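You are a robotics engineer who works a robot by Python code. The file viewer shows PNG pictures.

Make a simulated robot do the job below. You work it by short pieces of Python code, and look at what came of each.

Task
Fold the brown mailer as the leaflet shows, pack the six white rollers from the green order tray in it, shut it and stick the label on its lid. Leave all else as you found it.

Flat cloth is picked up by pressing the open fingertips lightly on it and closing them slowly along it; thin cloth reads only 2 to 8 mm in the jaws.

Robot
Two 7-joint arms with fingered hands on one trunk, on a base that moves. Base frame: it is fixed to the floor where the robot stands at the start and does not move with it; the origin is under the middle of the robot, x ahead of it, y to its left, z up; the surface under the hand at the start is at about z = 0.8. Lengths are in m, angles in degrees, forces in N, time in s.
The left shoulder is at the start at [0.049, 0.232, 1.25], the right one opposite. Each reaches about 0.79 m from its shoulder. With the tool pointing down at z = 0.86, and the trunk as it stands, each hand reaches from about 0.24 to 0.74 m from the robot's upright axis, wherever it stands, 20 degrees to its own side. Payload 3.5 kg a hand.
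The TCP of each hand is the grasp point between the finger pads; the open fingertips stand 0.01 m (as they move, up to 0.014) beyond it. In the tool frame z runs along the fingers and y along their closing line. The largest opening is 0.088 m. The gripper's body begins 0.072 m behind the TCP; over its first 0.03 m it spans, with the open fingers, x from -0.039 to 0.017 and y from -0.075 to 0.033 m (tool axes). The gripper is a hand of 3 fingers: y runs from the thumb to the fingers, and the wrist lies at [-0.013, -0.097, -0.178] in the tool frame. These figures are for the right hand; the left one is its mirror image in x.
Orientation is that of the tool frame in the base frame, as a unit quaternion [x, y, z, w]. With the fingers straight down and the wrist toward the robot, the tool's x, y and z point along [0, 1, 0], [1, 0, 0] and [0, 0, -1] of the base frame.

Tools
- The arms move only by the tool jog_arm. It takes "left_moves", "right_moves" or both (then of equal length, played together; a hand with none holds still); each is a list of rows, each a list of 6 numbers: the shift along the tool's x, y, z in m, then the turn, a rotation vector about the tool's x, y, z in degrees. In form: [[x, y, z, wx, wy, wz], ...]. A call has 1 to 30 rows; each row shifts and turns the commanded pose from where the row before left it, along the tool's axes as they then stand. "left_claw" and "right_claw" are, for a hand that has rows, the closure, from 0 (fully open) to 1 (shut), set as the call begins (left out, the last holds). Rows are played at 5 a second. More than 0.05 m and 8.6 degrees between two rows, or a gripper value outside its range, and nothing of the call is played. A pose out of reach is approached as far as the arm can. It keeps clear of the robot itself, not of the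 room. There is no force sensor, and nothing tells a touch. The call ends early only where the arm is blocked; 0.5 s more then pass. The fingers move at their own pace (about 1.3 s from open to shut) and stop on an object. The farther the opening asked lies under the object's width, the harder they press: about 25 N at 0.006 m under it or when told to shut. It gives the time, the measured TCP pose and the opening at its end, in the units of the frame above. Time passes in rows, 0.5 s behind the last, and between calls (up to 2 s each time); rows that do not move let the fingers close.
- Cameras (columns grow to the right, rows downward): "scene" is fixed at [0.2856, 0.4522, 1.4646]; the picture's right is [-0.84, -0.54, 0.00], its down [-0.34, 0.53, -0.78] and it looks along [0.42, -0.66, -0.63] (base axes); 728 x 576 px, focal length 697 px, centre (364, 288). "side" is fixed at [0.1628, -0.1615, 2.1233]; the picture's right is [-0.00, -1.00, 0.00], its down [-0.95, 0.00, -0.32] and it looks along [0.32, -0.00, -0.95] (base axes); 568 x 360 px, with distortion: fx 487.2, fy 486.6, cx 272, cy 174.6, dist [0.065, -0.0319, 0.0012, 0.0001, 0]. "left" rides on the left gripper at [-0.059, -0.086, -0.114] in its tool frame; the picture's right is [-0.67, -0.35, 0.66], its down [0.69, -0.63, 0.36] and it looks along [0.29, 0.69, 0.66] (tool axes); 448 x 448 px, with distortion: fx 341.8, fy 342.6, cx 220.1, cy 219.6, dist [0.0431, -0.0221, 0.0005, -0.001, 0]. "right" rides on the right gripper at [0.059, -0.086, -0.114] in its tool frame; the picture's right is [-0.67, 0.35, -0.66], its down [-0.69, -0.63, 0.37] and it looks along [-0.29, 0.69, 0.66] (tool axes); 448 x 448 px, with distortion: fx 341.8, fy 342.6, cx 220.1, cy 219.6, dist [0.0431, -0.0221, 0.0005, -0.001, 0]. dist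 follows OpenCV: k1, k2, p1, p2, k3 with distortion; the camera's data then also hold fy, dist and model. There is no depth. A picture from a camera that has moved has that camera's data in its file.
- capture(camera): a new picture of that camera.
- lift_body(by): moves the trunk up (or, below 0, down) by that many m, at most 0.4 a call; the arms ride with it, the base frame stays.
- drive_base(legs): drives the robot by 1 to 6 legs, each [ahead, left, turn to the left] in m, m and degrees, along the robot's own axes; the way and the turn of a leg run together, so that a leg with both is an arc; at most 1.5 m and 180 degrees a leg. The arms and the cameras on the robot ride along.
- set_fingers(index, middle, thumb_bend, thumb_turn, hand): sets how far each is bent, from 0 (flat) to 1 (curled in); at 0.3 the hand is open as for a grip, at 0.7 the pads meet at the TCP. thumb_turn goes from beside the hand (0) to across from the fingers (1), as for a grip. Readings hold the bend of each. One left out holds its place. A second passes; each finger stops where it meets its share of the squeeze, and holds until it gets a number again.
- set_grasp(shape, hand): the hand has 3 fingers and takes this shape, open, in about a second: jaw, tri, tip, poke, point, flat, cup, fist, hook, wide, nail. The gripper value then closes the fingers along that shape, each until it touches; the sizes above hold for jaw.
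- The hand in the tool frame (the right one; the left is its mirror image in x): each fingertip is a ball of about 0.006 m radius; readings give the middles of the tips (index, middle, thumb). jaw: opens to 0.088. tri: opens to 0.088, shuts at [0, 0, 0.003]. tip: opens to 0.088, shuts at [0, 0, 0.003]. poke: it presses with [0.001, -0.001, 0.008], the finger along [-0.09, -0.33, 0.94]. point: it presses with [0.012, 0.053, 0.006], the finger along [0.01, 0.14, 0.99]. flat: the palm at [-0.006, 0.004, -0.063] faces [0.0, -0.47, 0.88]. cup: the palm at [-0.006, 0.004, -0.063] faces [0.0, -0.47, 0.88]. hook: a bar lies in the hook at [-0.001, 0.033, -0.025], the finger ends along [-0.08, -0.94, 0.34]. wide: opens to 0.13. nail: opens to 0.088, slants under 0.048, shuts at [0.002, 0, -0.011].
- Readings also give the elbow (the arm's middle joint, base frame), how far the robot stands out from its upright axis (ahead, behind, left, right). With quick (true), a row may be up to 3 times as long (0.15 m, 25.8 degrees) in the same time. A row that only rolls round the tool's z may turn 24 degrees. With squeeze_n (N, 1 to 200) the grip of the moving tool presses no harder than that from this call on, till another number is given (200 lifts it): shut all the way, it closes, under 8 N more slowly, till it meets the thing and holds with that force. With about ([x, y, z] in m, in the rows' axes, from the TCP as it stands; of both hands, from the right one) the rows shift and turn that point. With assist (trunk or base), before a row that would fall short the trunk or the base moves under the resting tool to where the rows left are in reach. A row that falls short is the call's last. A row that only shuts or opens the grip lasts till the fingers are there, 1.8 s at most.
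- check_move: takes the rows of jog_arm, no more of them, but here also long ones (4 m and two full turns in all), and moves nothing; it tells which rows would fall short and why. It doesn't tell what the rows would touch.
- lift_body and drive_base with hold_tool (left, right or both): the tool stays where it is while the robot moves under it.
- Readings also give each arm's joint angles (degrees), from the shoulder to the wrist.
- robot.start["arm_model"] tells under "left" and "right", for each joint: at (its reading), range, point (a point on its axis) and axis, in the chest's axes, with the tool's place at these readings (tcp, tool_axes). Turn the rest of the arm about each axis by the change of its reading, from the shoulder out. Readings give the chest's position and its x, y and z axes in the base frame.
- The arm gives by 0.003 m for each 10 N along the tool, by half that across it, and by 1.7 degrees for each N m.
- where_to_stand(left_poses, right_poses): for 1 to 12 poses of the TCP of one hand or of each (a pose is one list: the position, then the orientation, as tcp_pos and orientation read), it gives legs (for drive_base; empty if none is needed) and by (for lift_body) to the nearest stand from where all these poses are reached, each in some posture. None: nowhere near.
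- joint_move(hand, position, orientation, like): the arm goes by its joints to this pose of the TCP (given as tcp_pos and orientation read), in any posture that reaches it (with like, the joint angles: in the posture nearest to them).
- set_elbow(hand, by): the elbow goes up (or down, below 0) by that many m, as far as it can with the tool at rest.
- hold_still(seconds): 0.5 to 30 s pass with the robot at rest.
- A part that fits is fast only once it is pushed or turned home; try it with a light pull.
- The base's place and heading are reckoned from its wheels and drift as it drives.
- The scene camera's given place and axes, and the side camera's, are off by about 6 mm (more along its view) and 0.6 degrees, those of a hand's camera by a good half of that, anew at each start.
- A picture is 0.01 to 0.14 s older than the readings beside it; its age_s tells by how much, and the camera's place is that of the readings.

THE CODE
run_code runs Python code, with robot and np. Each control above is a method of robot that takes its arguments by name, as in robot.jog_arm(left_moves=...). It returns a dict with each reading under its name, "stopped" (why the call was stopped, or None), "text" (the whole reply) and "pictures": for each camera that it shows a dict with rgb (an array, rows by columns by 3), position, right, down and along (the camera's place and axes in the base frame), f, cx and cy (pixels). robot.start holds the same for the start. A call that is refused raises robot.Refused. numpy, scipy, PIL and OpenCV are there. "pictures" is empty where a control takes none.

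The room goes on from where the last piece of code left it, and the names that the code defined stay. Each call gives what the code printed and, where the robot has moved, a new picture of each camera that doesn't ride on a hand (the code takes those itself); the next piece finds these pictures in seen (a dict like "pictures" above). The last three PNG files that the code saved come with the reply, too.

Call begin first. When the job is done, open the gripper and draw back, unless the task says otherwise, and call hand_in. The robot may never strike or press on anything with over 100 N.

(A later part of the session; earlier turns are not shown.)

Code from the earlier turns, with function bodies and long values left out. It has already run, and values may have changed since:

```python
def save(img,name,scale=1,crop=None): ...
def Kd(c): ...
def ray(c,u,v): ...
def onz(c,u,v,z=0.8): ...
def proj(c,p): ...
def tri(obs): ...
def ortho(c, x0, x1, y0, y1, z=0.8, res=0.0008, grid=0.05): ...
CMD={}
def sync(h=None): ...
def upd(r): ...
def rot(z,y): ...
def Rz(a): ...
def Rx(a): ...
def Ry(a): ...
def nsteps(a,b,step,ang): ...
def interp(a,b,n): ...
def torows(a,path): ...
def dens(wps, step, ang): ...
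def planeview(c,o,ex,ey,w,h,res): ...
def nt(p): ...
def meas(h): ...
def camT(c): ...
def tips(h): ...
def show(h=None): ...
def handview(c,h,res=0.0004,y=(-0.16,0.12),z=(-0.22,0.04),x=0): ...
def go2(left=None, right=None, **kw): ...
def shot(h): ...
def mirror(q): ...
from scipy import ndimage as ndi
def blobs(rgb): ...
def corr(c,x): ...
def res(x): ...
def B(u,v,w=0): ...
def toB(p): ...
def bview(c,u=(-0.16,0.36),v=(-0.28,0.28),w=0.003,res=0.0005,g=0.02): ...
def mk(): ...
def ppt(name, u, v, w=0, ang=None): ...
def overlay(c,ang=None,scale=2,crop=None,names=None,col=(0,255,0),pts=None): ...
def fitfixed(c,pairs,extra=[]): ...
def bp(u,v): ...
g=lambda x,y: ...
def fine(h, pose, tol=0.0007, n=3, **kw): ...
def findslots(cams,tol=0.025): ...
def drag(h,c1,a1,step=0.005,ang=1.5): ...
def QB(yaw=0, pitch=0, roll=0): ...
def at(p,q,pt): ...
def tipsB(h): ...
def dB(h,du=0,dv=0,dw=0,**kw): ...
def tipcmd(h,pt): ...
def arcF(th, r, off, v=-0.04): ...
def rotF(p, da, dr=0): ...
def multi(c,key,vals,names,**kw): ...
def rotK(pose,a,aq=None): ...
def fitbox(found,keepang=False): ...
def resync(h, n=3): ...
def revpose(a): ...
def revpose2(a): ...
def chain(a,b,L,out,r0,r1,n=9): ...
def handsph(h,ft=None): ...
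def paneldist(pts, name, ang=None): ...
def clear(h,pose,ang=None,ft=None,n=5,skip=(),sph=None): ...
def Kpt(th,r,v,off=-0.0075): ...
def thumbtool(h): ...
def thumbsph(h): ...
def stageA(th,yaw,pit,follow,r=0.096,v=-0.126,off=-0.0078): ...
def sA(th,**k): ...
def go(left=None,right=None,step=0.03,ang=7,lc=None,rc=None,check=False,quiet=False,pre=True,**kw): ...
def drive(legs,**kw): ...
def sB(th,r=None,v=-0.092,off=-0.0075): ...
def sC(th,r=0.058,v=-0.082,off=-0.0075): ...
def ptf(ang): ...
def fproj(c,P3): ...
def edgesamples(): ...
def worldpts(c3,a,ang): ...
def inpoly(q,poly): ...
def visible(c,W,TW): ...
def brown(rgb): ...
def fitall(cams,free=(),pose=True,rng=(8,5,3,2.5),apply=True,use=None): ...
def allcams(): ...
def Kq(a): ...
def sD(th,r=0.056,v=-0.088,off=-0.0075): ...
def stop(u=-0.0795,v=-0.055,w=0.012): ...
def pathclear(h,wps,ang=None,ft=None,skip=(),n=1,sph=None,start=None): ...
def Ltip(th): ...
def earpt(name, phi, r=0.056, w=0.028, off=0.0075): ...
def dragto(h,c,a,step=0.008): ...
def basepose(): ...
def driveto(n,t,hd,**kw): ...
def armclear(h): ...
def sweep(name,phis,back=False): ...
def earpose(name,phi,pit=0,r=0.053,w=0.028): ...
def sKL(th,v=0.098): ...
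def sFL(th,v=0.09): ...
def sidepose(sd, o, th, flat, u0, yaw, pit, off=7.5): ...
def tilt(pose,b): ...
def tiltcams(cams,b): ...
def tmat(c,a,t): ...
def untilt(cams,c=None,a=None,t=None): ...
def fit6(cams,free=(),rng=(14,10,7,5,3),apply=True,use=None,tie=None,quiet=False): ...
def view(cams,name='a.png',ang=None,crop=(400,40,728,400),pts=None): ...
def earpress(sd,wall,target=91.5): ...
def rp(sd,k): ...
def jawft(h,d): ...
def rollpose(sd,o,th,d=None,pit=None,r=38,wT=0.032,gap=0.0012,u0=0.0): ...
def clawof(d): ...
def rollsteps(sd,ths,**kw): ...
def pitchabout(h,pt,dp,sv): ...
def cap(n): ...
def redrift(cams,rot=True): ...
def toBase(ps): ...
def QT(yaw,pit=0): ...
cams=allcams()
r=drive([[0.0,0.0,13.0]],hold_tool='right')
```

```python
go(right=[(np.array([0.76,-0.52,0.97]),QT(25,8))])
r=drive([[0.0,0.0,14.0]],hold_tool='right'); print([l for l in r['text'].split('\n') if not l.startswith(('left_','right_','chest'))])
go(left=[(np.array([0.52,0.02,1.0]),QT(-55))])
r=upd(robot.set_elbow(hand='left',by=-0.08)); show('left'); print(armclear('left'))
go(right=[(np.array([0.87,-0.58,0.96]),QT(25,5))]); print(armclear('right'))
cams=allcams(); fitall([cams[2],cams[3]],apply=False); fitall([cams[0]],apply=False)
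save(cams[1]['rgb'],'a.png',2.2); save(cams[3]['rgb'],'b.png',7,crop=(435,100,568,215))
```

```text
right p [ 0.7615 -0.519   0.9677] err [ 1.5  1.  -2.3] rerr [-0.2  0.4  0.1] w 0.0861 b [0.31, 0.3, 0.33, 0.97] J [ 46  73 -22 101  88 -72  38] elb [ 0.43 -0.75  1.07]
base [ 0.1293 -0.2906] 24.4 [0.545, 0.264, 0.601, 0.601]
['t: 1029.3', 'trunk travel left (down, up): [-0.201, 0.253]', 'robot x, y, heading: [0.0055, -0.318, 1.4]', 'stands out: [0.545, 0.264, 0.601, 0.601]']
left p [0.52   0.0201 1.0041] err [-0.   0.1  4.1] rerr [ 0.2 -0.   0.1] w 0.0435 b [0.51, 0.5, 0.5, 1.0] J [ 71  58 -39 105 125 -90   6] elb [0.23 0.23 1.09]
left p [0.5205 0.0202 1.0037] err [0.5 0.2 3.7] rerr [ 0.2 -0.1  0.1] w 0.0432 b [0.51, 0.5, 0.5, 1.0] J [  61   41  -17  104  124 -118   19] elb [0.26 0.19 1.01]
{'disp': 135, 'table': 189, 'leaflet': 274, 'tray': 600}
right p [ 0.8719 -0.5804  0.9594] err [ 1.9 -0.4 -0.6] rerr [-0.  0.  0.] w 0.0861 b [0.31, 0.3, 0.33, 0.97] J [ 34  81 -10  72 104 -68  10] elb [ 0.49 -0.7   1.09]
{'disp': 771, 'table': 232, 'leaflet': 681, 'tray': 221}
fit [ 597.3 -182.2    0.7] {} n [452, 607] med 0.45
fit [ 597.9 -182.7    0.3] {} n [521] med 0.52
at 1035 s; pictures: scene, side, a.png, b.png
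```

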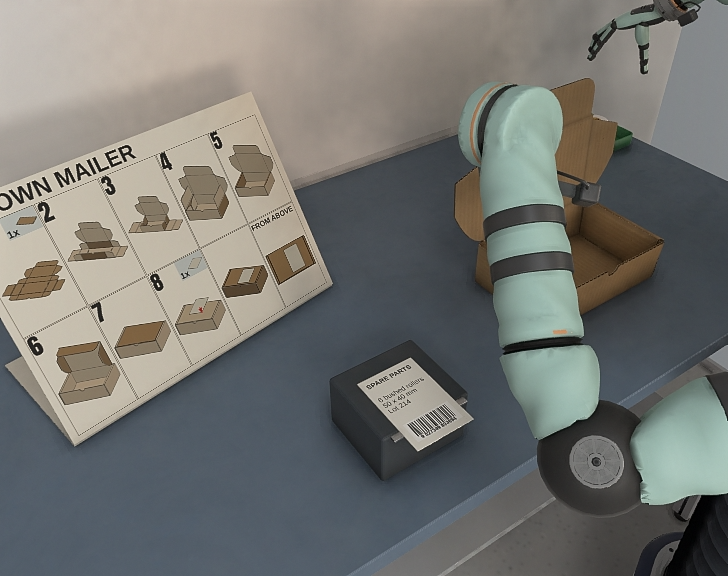

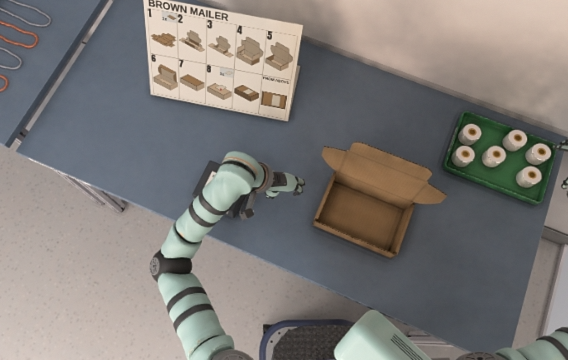

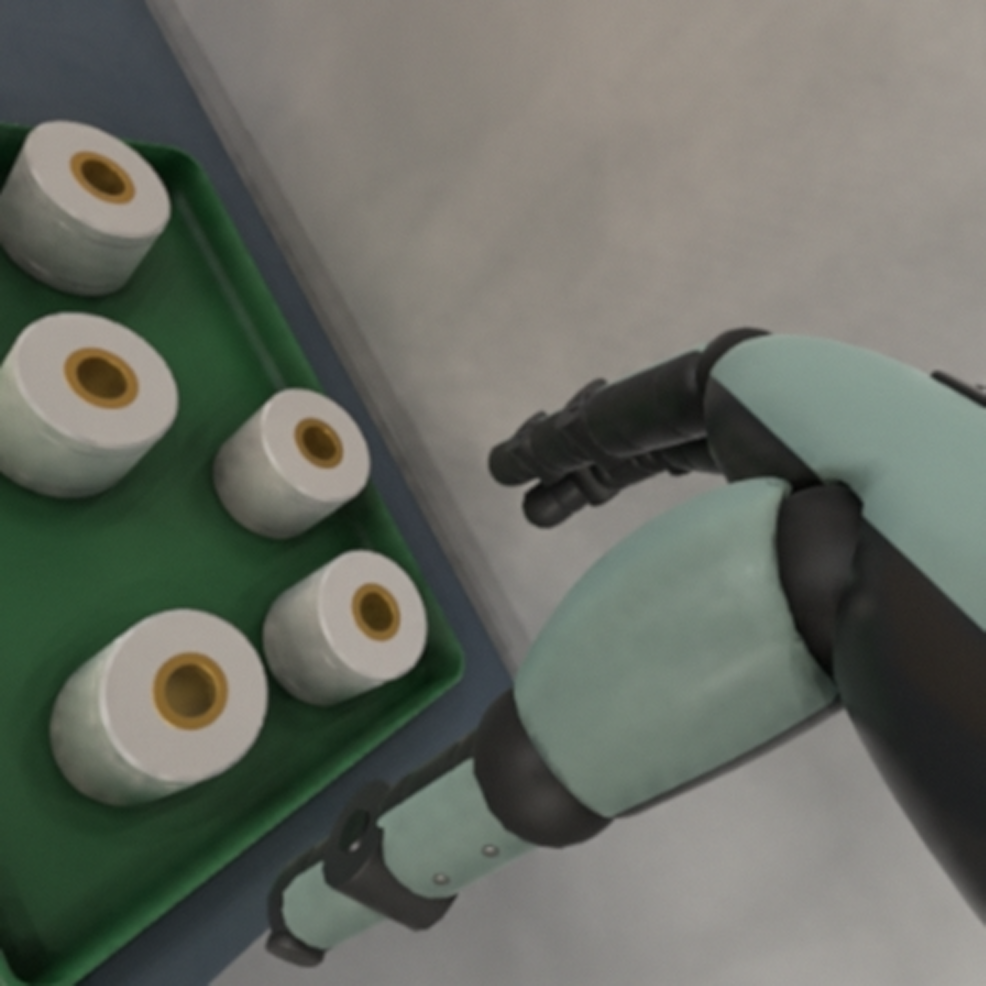

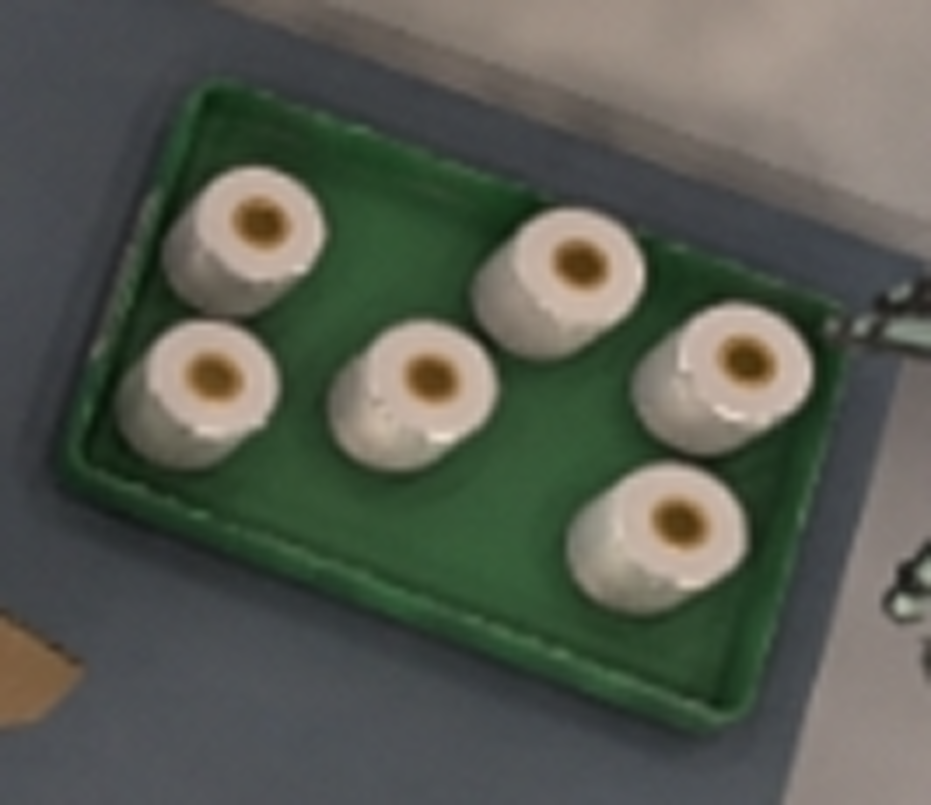

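```python
def bushes(c,amin=12):
    im=c['rgb'].astype(float); r_,g_,b_=im[...,0],im[...,1],im[...,2]
    m=((r_-b_)/(r_+8)>0.42)&(r_>g_*1.12)&(r_>45)
    white=(np.abs(r_-b_)<0.2*r_)&(r_>125)
    lab,n=ndi.label(ndi.binary_fill_holes(m)); out=[]
    for i in range(1,n+1):
        k=lab==i; a=k.sum()
        if a<amin or a>4000: continue
        ring=ndi.binary_dilation(k,iterations=4)&~ndi.binary_dilation(k,iterations=2)
        if white[ring].mean()<0.7: continue
        y,x=np.nonzero(k)
        if x.min()<1 or y.min()<1 or x.max()>im.shape[1]-2 or y.max()>im.shape[0]-2: continue
        out.append((x.mean(),y.mean()))
    return out
V=[cams[1],cams[3]]
for p,yw in (([0.85,-0.50,0.95],25),([0.90,-0.52,0.93],35),([0.84,-0.46,0.93],15)):
    go(right=[(np.array(p),QT(yw,3))],quiet=True); V.append(cap('right'))
ROL0=np.array([(0.88,-0.39),(0.96,-0.39),(0.91,-0.47),(0.99,-0.51),(0.97,-0.58),(0.89,-0.58)])
obs=[[] for _ in ROL0]
for c in V:
    for u,v in bushes(c):
        p=onz(c,u,v,0.845); d=np.linalg.norm(ROL0-p[:2],axis=1)
        if d.min()<0.03: obs[d.argmin()].append((c,u,v))
ROL=[]
for o in obs:
    p,e=tri(o); ROL.append(p); print(np.round(p,4),e)
c=V[0]; print('rim',[tri([(c,185/2.2,150/2.2),(V[1],435+218/7,100+80/7)]),tri([(c,460/2.2,662/2.2),(V[1],435+843/7,100+305/7)]),tri([(c,30/2.2,985/2.2),(V[1],435+725/7,100+715/7)])])
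print('radius',[np.linalg.norm(onz(c,u/2.2,v/2.2,ROL[5][2])[:2]-ROL[5][:2]) for u,v in ((266,690),(185,611),(104,690),(190,785))])
```

```text
[ 0.8756 -0.3829  0.8387] [0.0006, 0.0004, 0.0007]
[ 0.9461 -0.3813  0.842 ] [0.0005, 0.0012, 0.001, 0.0015, 0.0013]
[ 0.9064 -0.4619  0.8422] [0.0008, 0.0025, 0.0014, 0.0017, 0.0015]
[ 0.9802 -0.503   0.8402] [0.0011, 0.0019, 0.0021, 0.0013, 0.0007]
[ 0.9685 -0.5732  0.8353] [0.0, 0.0]
[ 0.8835 -0.5648  0.8449] [0.0009, 0.0029, 0.002]
rim [(array([ 1.0086, -0.3496,  0.8277]), [0.0012, 0.0012]), (array([ 1.0249, -0.6148,  0.807 ]), [0.0006, 0.0006]), (array([ 0.827 , -0.6093,  0.8203]), [0.0009, 0.0009])]
radius [np.float64(0.0243739909063622), np.float64(0.023451806250036566), np.float64(0.02424785325992776), np.float64(0.02695655601983374)]
at 1038 s; pictures: scene, side
```

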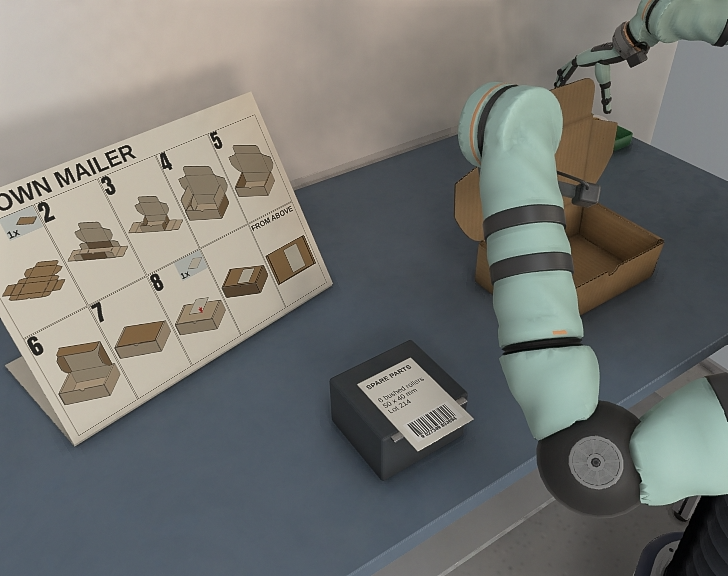

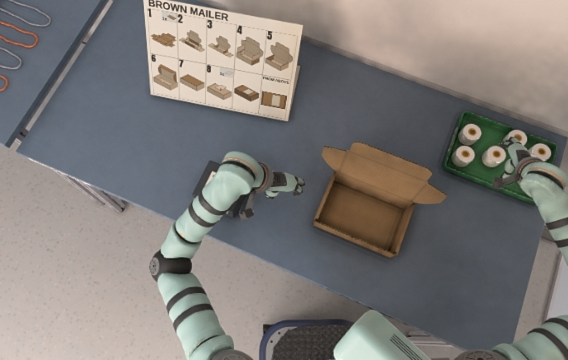

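```python
ROL=[np.mean([onz(c,u,v,0.8425) for c,u,v in o if c is not V[1]],0) for o in obs]; print(np.round(ROL,4))
def cyld(W,rad,c,top):
    dr=np.linalg.norm(W[:,:2]-c[:2],axis=1)-0.025; dz=W[:,2]-top
    return (np.where((dr>0)|(dz>0),np.hypot(np.maximum(dr,0),np.maximum(dz,0)),np.maximum(dr,dz))-rad).min()
def pickclear(i,others,yaw,pit,z=0.8335,d=0.072):
    S_,N=handsph('right',jawft('right',d)); W=np.array([*ROL[i][:2],z])+QT(yaw,pit).apply(S_[:,:3]-[-0.001,0,0])
    a=min([cyld(W,S_[:,3],ROL[j],0.8425) for j in others]+[1])
    ins=np.minimum.reduce([W[:,0]-0.831,1.012-W[:,0],W[:,1]+0.608,-0.353-W[:,1]])
    b=(np.hypot(np.maximum(ins,0),np.maximum(W[:,2]-0.826,0))-S_[:,3]).min()
    return round(a*1000),round(b*1000)
order=[5,2,0,1,4,3]; rem=set(range(6))
for i in order:
    rem.discard(i); print(i,{y:pickclear(i,rem,y,3) for y in range(-20,80,10)})
SLOTS=[(0.03,0.059),(-0.027,0.059),(0.03,0.0),(-0.027,0.0),(0.03,-0.059),(-0.027,-0.059)]
for k,(u,v) in enumerate(SLOTS):
    o={}
    for yaw in (30,45,60,75,90):
        ps=(B(u,v,0.0335),QB(yaw,3)); ft=jawft('right',0.068); S_,N=handsph('right',ft); W=ps[0]+ps[1].apply(S_[:,:3])
        o[yaw]=(round(1000*min([cyld(W,S_[:,3],B(*SLOTS[j]),0.8425) for j in range(k)]+[1])),clear('right',ps,ft=ft,n=1,skip=('floor',))[0])
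    print(k,o)
```

```text
[[ 0.8728 -0.3842  0.8425]
 [ 0.9455 -0.3819  0.8425]
 [ 0.9057 -0.4625  0.8425]
 [ 0.9777 -0.5034  0.8425]
 [ 0.9621 -0.573   0.8425]
 [ 0.8838 -0.5664  0.8425]]
5 {-20: (7, 13), -10: (6, 12), 0: (3, 11), 10: (3, 11), 20: (6, 12), 30: (11, 13), 40: (18, 13), 50: (25, 9), 60: (32, 5), 70: (32, 3)}
2 {-20: (6, 34), -10: (7, 32), 0: (11, 30), 10: (18, 30), 20: (25, 31), 30: (23, 33), 40: (19, 36), 50: (18, 40), 60: (15, 45), 70: (12, 50)}
0 {-20: (3, 3), -10: (1, 1), 0: (0, 1), 10: (-2, 1), 20: (-1, 2), 30: (3, 4), 40: (8, 1), 50: (15, 1), 60: (23, 1), 70: (29, 0)}
1 {-20: (67, 9), -10: (75, 14), 0: (82, 18), 10: (89, 12), 20: (95, 7), 30: (91, 3), 40: (85, 1), 50: (79, 1), 60: (73, 0), 70: (67, 0)}
4 {-20: (39, 9), -10: (42, 9), 0: (35, 9), 10: (28, 8), 20: (21, 9), 30: (15, 10), 40: (8, 7), 50: (3, 3), 60: (0, -1), 70: (0, -2)}
3 {-20: (1000, 1), -10: (1000, 0), 0: (1000, 0), 10: (1000, 0), 20: (1000, 0), 30: (1000, 0), 40: (1000, 0), 50: (1000, 2), 60: (1000, 5), 70: (1000, 10)}
0 {30: (1000, (-7.7, 'lid', 'middle')), 45: (1000, (-3.0, 'K', 'middle')), 60: (1000, (-0.2, 'iL', 'index')), 75: (1000, (-4.4, 'iL', 'middle')), 90: (1000, (-9.9, 'lid', 'wrist'))}
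1 {30: (-9, (-2.3, 'F', 'thumb')), 45: (0, (2.1, 'F', 'thumb')), 60: (10, (-0.2, 'iL', 'index')), 75: (19, (-4.4, 'iL', 'middle')), 90: (28, (-7.6, 'sL', 'middle'))}
2 {30: (14, (-7.7, 'lid', 'middle')), 45: (4, (-3.0, 'K', 'middle')), 60: (-5, (5.5, 'K', 'middle')), 75: (-7, (14.5, 'lid', 'flange')), 90: (-9, (-10.2, 'dR', 'wrist'))}
3 {30: (-9, (-2.3, 'F', 'thumb')), 45: (0, (2.1, 'F', 'thumb')), 60: (-5, (9.1, 'F', 'thumb')), 75: (-7, (18.3, 'F', 'thumb')), 90: (-9, (23.3, 'table', 'thumb'))}
4 {30: (14, (-7.7, 'lid', 'middle')), 45: (4, (-3.0, 'K', 'middle')), 60: (-5, (5.3, 'iR', 'thumb')), 75: (-7, (-1.3, 'iR', 'thumb')), 90: (-9, (-9.2, 'dR', 'wrist'))}
5 {30: (-9, (-2.3, 'F', 'thumb')), 45: (0, (2.1, 'F', 'thumb')), 60: (-5, (5.3, 'iR', 'thumb')), 75: (-7, (-1.3, 'iR', 'thumb')), 90: (-9, (-5.3, 'iR', 'thumb'))}
at 1038 s; pictures: none, as the robot has not moved
```

```python
fitall([cams[0],cams[2],cams[3]],free=['K','F'])
PLAN=[(5,25,(-0.028,0.058),8),(2,22,(-0.028,0.0),8),(0,36,(-0.028,-0.058),8),(1,10,(0.026,0.058),46),(4,5,(0.026,0.0),46),(3,10,(0.026,-0.058),46)]
ZG=0.8335; PIT=3
def legs(k):
    i,yp,(u,v),yq=PLAN[k]; c=ROL[i]; z=ZG+(0.0015 if i==3 else 0)
    off=[-0.001,0,0]
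    grip=at([c[0],c[1],z],QT(yp,PIT),off); up=(grip[0]+[0,0,0.085],grip[1])
    via=[(np.array([0.76,-0.47,0.93]),QT(15,-5)),(np.array([0.65,-0.44,0.93]),QT(10,-18)),(np.array([0.585,-0.35,0.93]),QT(10,-20))]
    put=at(B(u,v,z-0.8+0.0005),QB(yq,PIT),off); over=(put[0]+[0,0,0.085],put[1])
    return grip,up,via,over,put
ft=jawft('right',0.068); prev=CMD['right']; allp=[]
for k in range(6):
    grip,up,via,over,put=legs(k)
    S_,N=handsph('right',ft); W=put[0]+put[1].apply(S_[:,:3])
    print(k,[c[0] for c in pathclear('right',via+[over,put],ft=ft,start=up,skip=('floor',))],round(1000*min([cyld(W,S_[:,3],B(*PLAN[j][2]),0.8425) for j in range(k)]+[1])))
    go(right=[up,grip,up]+via+[over,put],check=True)
```

```text
fit [ 597.4 -182.4    0.5] {'K': (86.2, 0.1), 'F': (85.2, 0.2)} n [530, 453, 609] med 0.46
0 [(51.6, 'tray', 'thumb'), (69.4, 'tray', 'middle'), (21.1, 'dR', 'index'), (30.5, 'dR', 'middle'), (-5.0, 'F', 'thumb')] 1000
18 rows: every row is in reach
1 [(51.6, 'tray', 'thumb'), (69.4, 'tray', 'middle'), (21.1, 'dR', 'index'), (29.5, 'dR', 'middle'), (-5.0, 'F', 'thumb')] 26
16 rows: every row is in reach
2 [(51.6, 'tray', 'thumb'), (69.4, 'tray', 'middle'), (21.1, 'dR', 'index'), (28.5, 'dR', 'middle'), (-5.0, 'F', 'thumb')] 26
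29 rows: every row is in reach
3 [(51.6, 'tray', 'thumb'), (69.4, 'tray', 'middle'), (21.1, 'dR', 'index'), (8.0, 'lid', 'middle'), (2.4, 'K', 'middle')] 1
19 rows: every row is in reach
4 [(51.6, 'tray', 'thumb'), (69.4, 'tray', 'middle'), (21.1, 'dR', 'index'), (8.0, 'lid', 'middle'), (2.4, 'K', 'middle')] 1
19 rows: every row is in reach
5 [(52.8, 'tray', 'thumb'), (69.4, 'tray', 'middle'), (21.1, 'dR', 'index'), (8.1, 'lid', 'middle'), (2.5, 'K', 'middle')] 1
19 rows: right hand would fall short: row 4 (row 4: the arm is stretched; short by 0.018 m and 0.0 degrees; another posture of the arm reaches the last pose; with assist the robot looks for a place from which the rows are in reach)
at 1038 s; pictures: scene, side
```

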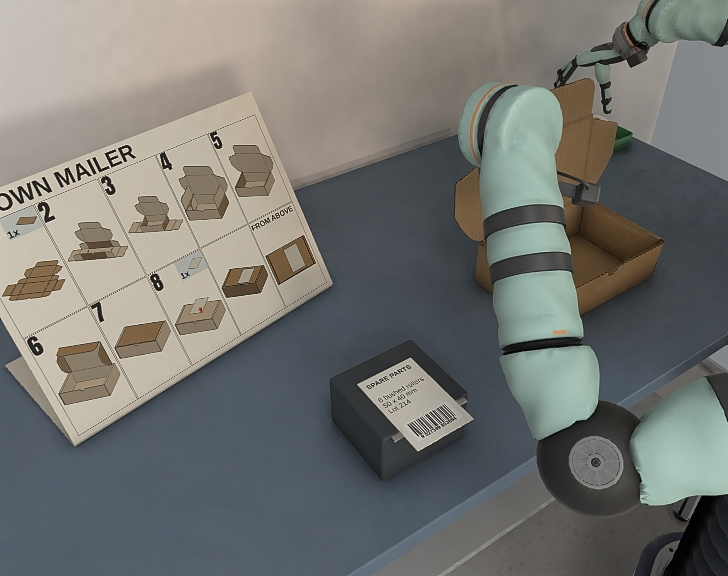

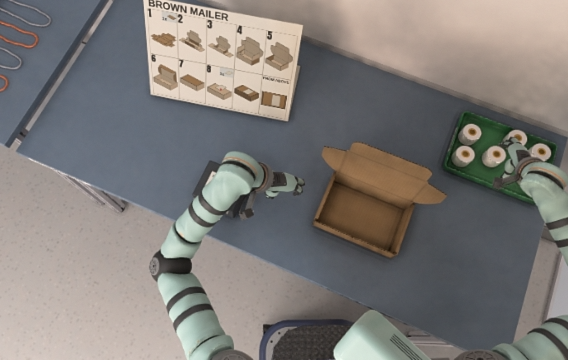

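```python
PLAN=[(5,25,(-0.026,0.058),38),(2,22,(-0.026,0.0),38),(0,36,(-0.026,-0.058),38),(1,10,(0.028,0.058),46),(4,5,(0.028,0.0),46),(3,10,(0.028,-0.058),46)]
for k in range(6):
    grip,up,via,over,put=legs(k)
    S_,N=handsph('right',ft); W=put[0]+put[1].apply(S_[:,:3])
    print(k,[c[0] for c in pathclear('right',[over,put],ft=ft,start=via[-1],skip=('floor',))],round(1000*min([cyld(W,S_[:,3],B(*PLAN[j][2]),0.8425) for j in range(k)]+[1])))
    go(right=via+[over,put],check=True)
def pick(k):
    grip,up,via,over,put=legs(k)
    go(right=[up,(grip[0]+[0,0,0.035],grip[1])],rc=clawof(0.074),squeeze_n=12,quiet=True); resync('right')
    c=cap('right'); b=[onz(c,u,v,0.8425) for u,v in bushes(c)]; i=PLAN[k][0]
    if b:
        j=np.argmin([np.linalg.norm(x-ROL[i]) for x in b]); print('seen off',np.round((b[j]-ROL[i])*1000,1))
    go(right=grip,step=0.008,quiet=True)
    go(right=[CMD['right']]*4,rc=1)
    go(right=[(grip[0]+[0,0,0.02],grip[1])],step=0.006,quiet=True); go(right=up,step=0.02)
    return c
c=pick(0)
save(np.hstack([c['rgb'],cap('right')['rgb']]),'a.png',1.7)
```

```text
0 [(30.9, 'dR', 'middle'), (0.5, 'F', 'thumb')] 1000
22 rows: every row is in reach
1 [(29.9, 'dR', 'middle'), (0.5, 'F', 'thumb')] 7
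20 rows: every row is in reach
2 [(28.8, 'dR', 'middle'), (0.5, 'F', 'thumb')] 7
20 rows: every row is in reach
3 [(6.0, 'lid', 'middle'), (0.4, 'K', 'middle')] 1
22 rows: every row is in reach
4 [(6.0, 'lid', 'middle'), (0.4, 'K', 'middle')] 1
21 rows: every row is in reach
5 [(6.1, 'lid', 'middle'), (0.5, 'K', 'middle')] 1
21 rows: every row is in reach
seen off [0.2 0.6 0. ]
right p [ 0.8831 -0.5653  0.8337] err [-0.3  0.2  0.2] rerr [-0.3  0.1  0.1] w 0.0429 b [0.5, 0.51, 0.51, 1.0] J [ 35  69 -18  63  94 -57   2] elb [ 0.51 -0.67  1.03]
right p [ 0.8824 -0.5659  0.9226] err [-1.  -0.4  4.1] rerr [-0.3  0.   0.1] w 0.0433 b [0.49, 0.5, 0.51, 1.0] J [ 38  77 -17  69 100 -66  10] elb [ 0.51 -0.68  1.07]
at 1047 s; pictures: scene, side, a.png
```

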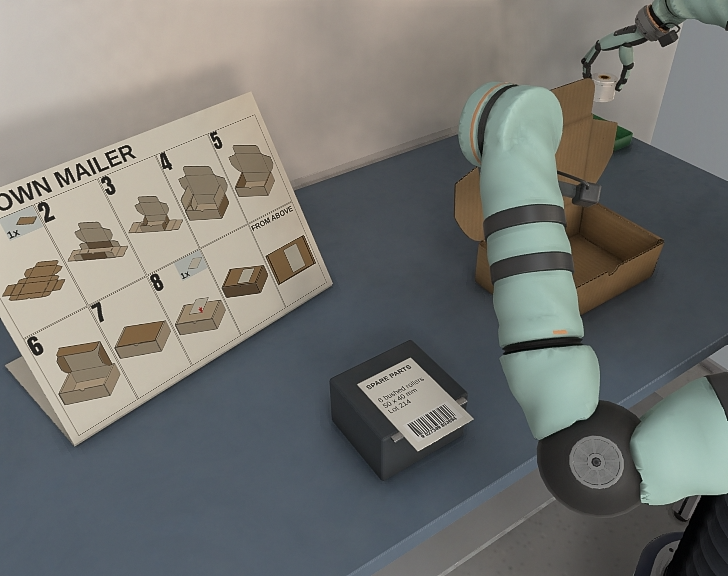

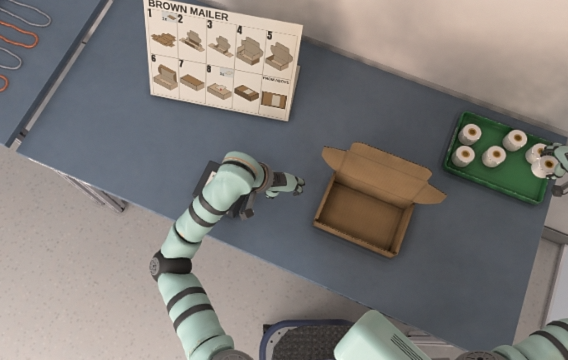

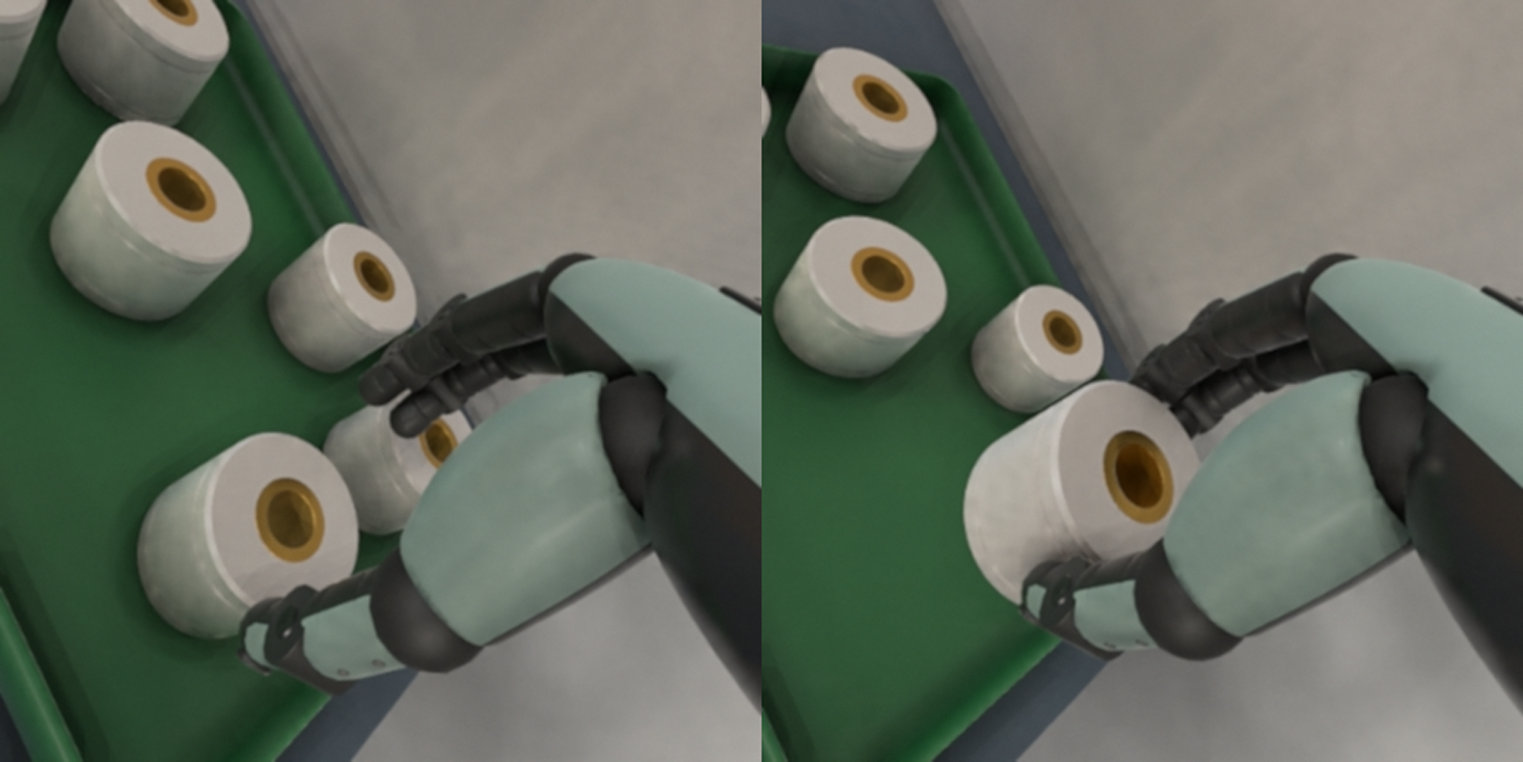

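```python
def place(k):
    grip,up,via,over,put=legs(k)
    go(right=via+[over],step=0.025,ang=5,quiet=True); resync('right')
    go(right=[(put[0]+[0,0,0.012],put[1])],step=0.012,quiet=True)
    go(right=put,step=0.003)
    go(right=[CMD['right']]*3,rc=clawof(0.067))
    c=cap('left')
    go(right=[(put[0]+[0,0,0.02],put[1])],step=0.006,quiet=True); go(right=over,step=0.02,quiet=True)
    go(right=via[::-1],step=0.035,ang=7,quiet=True)
    return c
def inbox():
    cams=allcams(); fitall([cams[0],cams[2],cams[3]],free=['K','F'],use=['F','K','lid','tuck','dL','dR','oL','oR'])
    for c in (cams[0],cams[3]):
        print([np.round(toB(p)[:2]*1000).tolist() for p in [onz(c,u,v,0.8425) for u,v in bushes(c)] if p[0]<0.72])
    return cams
c=place(0); cams=inbox()
save(np.hstack([c['rgb'],cams[0]['rgb']]),'a.png',1.7)
```

```text
right p [ 0.5702 -0.1238  0.8329] err [-0.   0.2 -1.1] rerr [ 0.1 -0.1  0.2] w 0.0426 b [0.49, 0.5, 0.52, 1.0] J [  59   36  -60  117   56 -102  100] elb [ 0.56 -0.48  0.97]
right p [ 0.5699 -0.1238  0.8333] err [-0.4  0.1 -0.7] rerr [ 0.1 -0.1  0.2] w 0.0547 b [0.45, 0.45, 0.46, 0.99] J [  59   36  -60  117   56 -103  100] elb [ 0.56 -0.48  0.97]
fit [ 597.3 -181.8    0.5] {'K': (86.3, 0.1), 'F': (85.0, 0.2)} n [355, 339, 397] med 0.47
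[[-28.0, 59.0]]
[]
at 1065 s; pictures: scene, side, a.png
```

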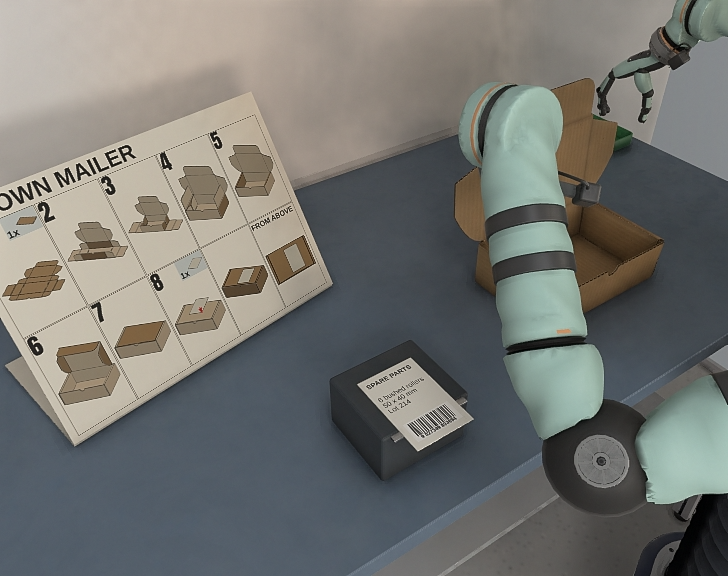

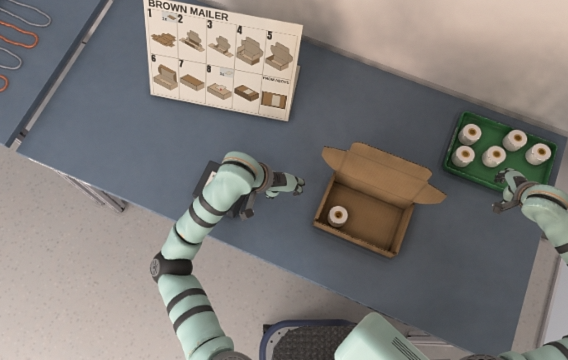

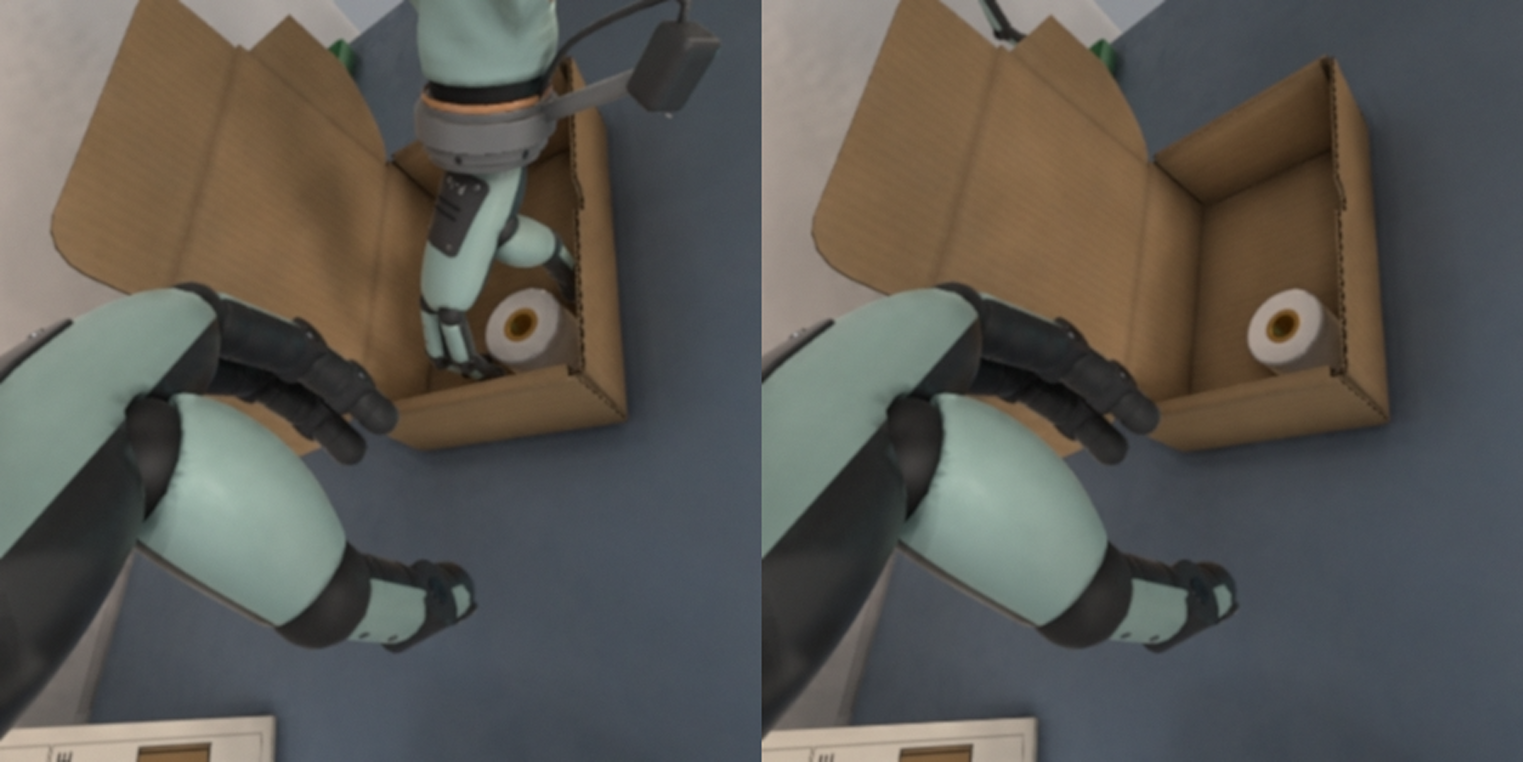

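```python
import inspect
c=pick(1); save(c['rgb'],'a.png',1.5); save(cap('right')['rgb'],'b.png',1.5)
```

```text
seen off [-1.1  0.1  0. ]
right p [ 0.9067 -0.4618  0.8318] err [ 1.4 -0.3 -1.7] rerr [0.2 0.3 0.2] w 0.0423 b [0.51, 0.51, 0.5, 1.0] J [ 46  60 -23  64  78 -61  21] elb [ 0.54 -0.61  1.01]
right p [ 0.9061 -0.4617  0.9181] err [ 0.8 -0.1 -0.4] rerr [0.2 0.4 0.2] w 0.0422 b [0.51, 0.52, 0.5, 1.0] J [ 52  66 -22  69  85 -72  27] elb [ 0.55 -0.63  1.05]
at 1074 s; pictures: scene, side, a.png, b.png
```

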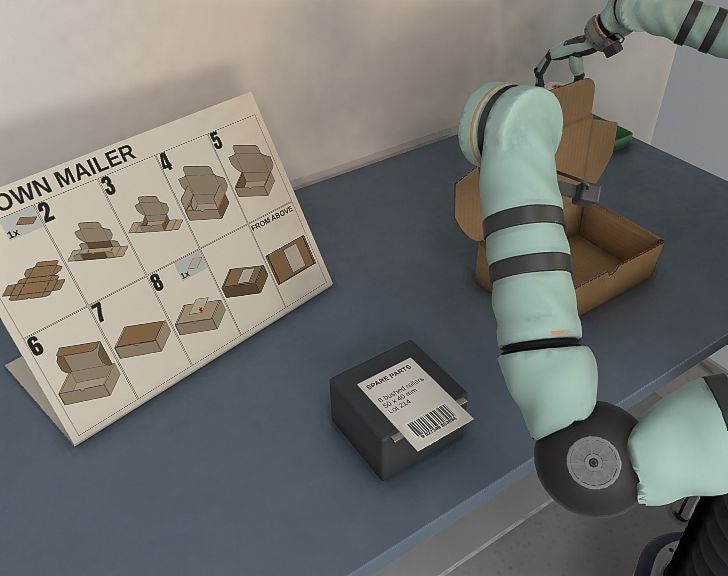

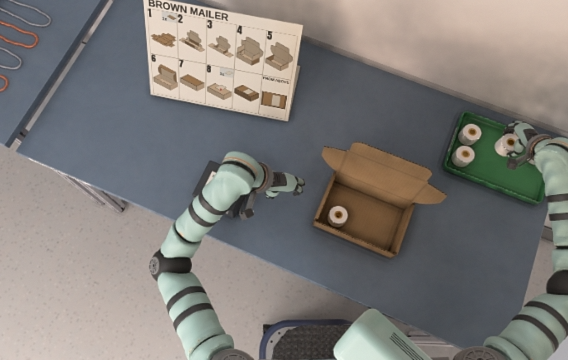

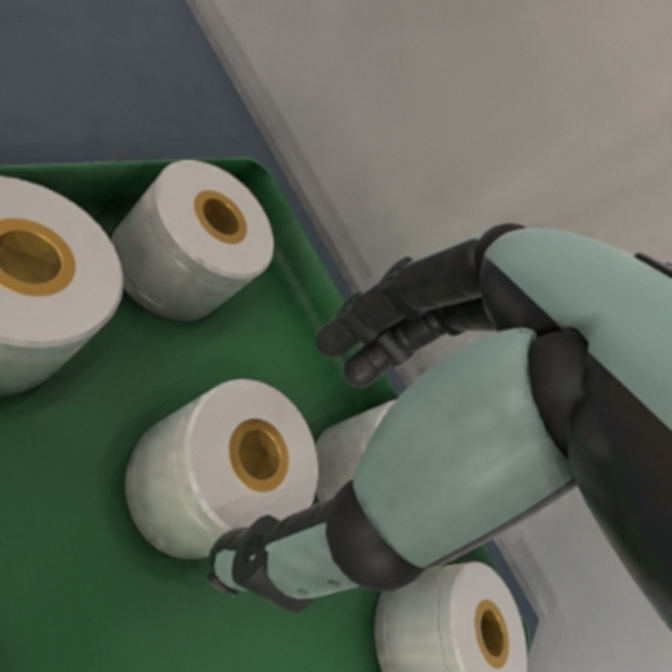

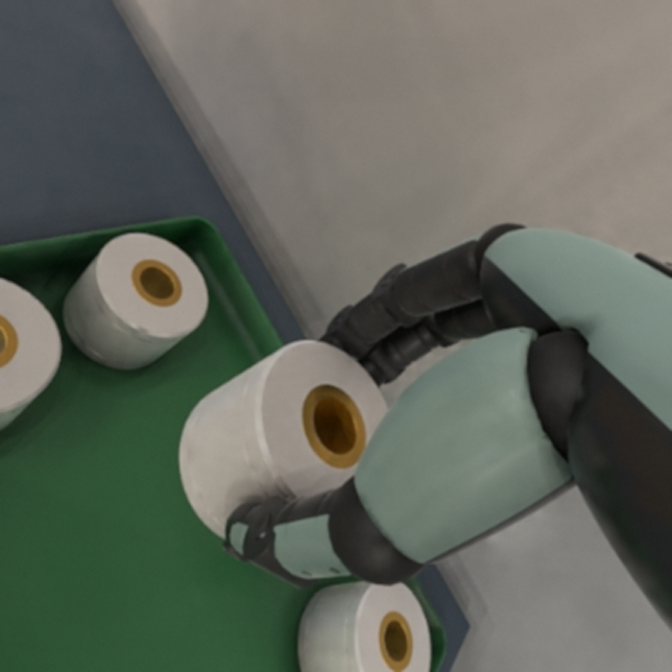

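```python
c=place(1); save(c['rgb'],'a.png',1.5); cams=inbox(); save(cams[0]['rgb'],'b.png',1.5)
```

```text
right p [ 0.5702 -0.1804  0.8328] err [-0.4  0.8 -1.2] rerr [ 0. -0.  0.] w 0.0419 b [0.51, 0.51, 0.52, 1.0] J [  52   44  -55  127   56 -103   97] elb [ 0.54 -0.54  0.96]
right p [ 0.569  -0.1803  0.8328] err [-1.6  0.9 -1.2] rerr [ 0. -0.  0.] w 0.0533 b [0.46, 0.45, 0.46, 0.99] J [  52   44  -55  127   56 -103   97] elb [ 0.54 -0.54  0.96]
fit [ 597.6 -182.4    0.5] {'K': (86.3, 0.1), 'F': (85.1, 0.2)} n [361, 331, 398] med 0.46
[[-29.0, 0.0], [-27.0, 58.0]]
[[-29.0, 60.0], [-30.0, 1.0]]
at 1092 s; pictures: scene, side, a.png, b.png
```

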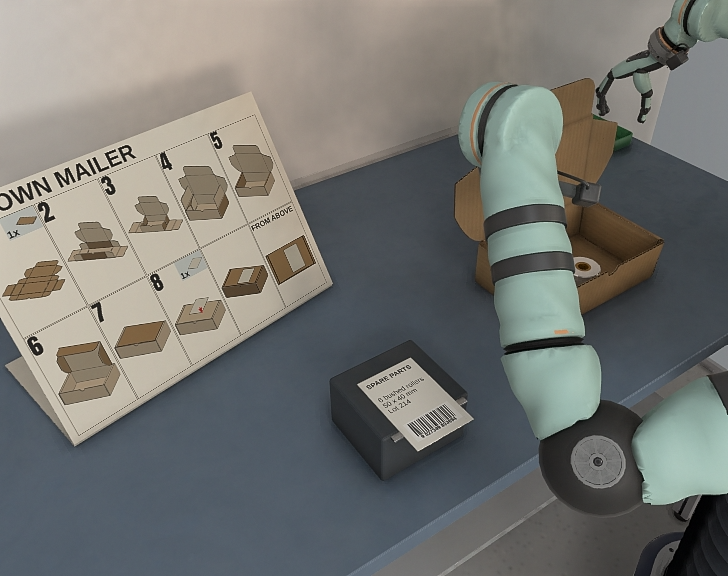

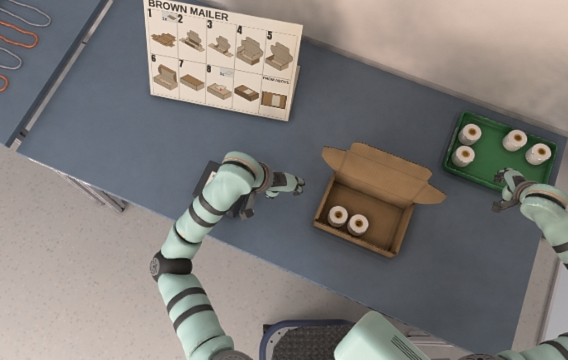

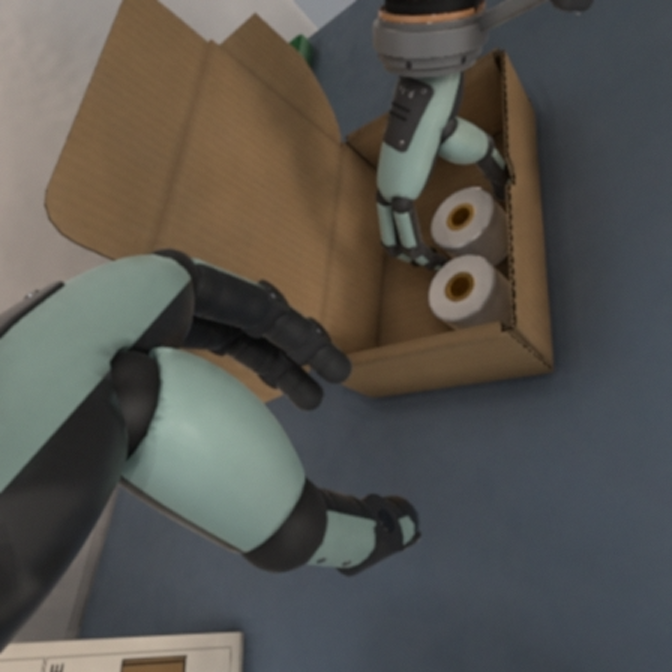

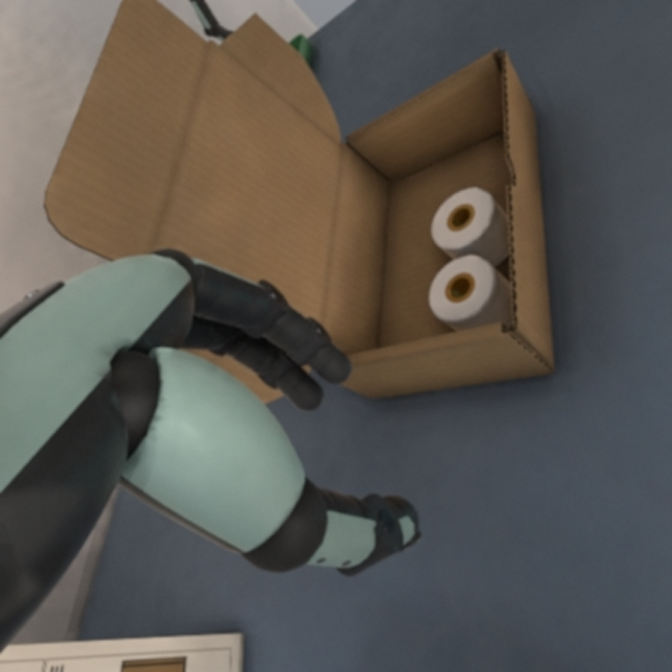

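```python
c=pick(2); save(c['rgb'],'a.png',1.2); save(cap('right')['rgb'],'b.png',1.2)
```

```text
seen off [-0.5 -1.2  0. ]
right p [ 0.8731 -0.3832  0.8362] err [1.  0.2 2.7] rerr [-0.1 -0.1 -0.1] w 0.0427 b [0.51, 0.51, 0.5, 1.0] J [ 46  55 -22  72  79 -66  16] elb [ 0.54 -0.6   0.99]
right p [ 0.8756 -0.3818  0.9203] err [3.4 1.6 1.8] rerr [-0.1 -0.1 -0.1] w 0.0424 b [0.51, 0.51, 0.5, 1.0] J [ 53  60 -21  76  86 -76  23] elb [ 0.55 -0.6   1.03]
at 1101 s; pictures: scene, side, a.png, b.png
```

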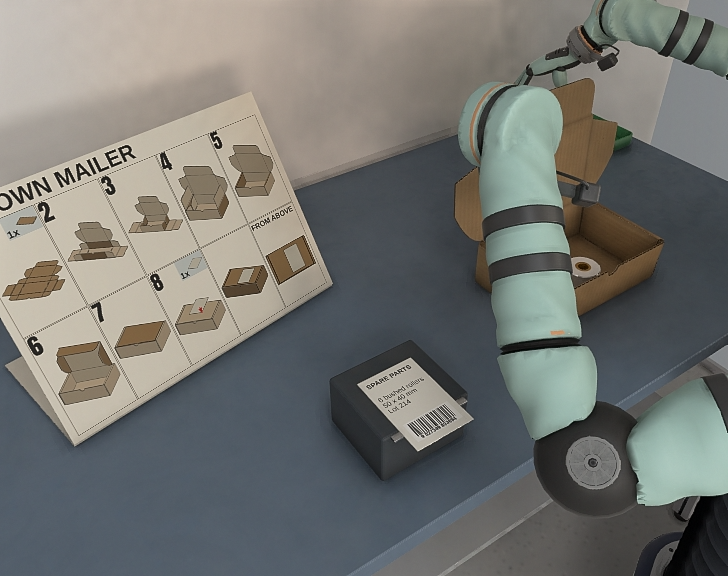

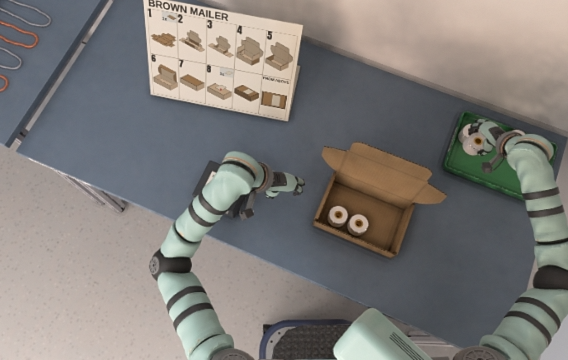

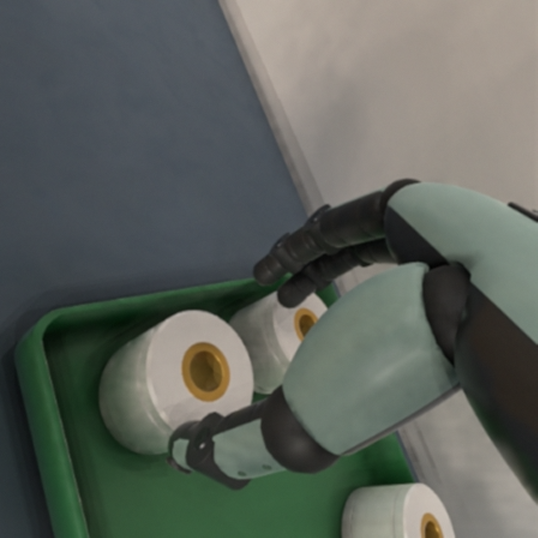

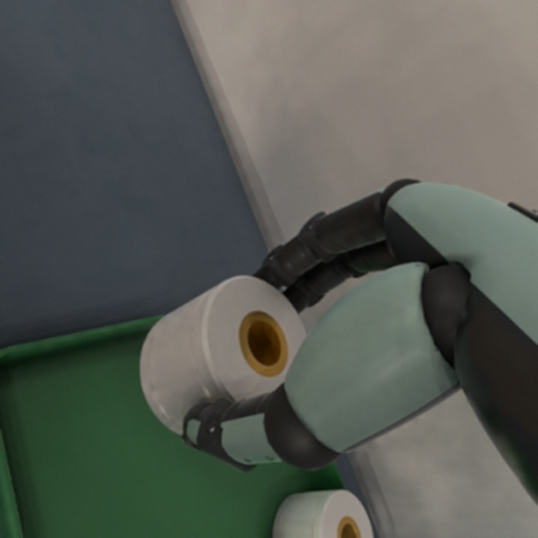

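```python
c=place(2); save(c['rgb'],'a.png',1.2); cams=inbox(); save(cams[0]['rgb'],'b.png',1.2)
```

```text
right p [ 0.5717 -0.2409  0.8342] err [ 0.2 -1.1  0.2] rerr [0.  0.1 0. ] w 0.042 b [0.51, 0.51, 0.51, 1.0] J [  40   52  -46  135   56 -100   90] elb [ 0.52 -0.6   0.95]
right p [ 0.5713 -0.2409  0.8337] err [-0.3 -1.2 -0.3] rerr [0.  0.1 0. ] w 0.0538 b [0.46, 0.46, 0.45, 0.99] J [  40   52  -46  135   56 -100   90] elb [ 0.52 -0.6   0.96]
fit [ 597.2 -181.1    0.4] {'K': (86.2, 0.1), 'F': (85.7, 0.2)} n [331, 331, 422] med 0.46
[[-28.0, -59.0], [-29.0, 1.0], [-28.0, 59.0]]
[]
at 1118 s; pictures: scene, side, a.png, b.png
```

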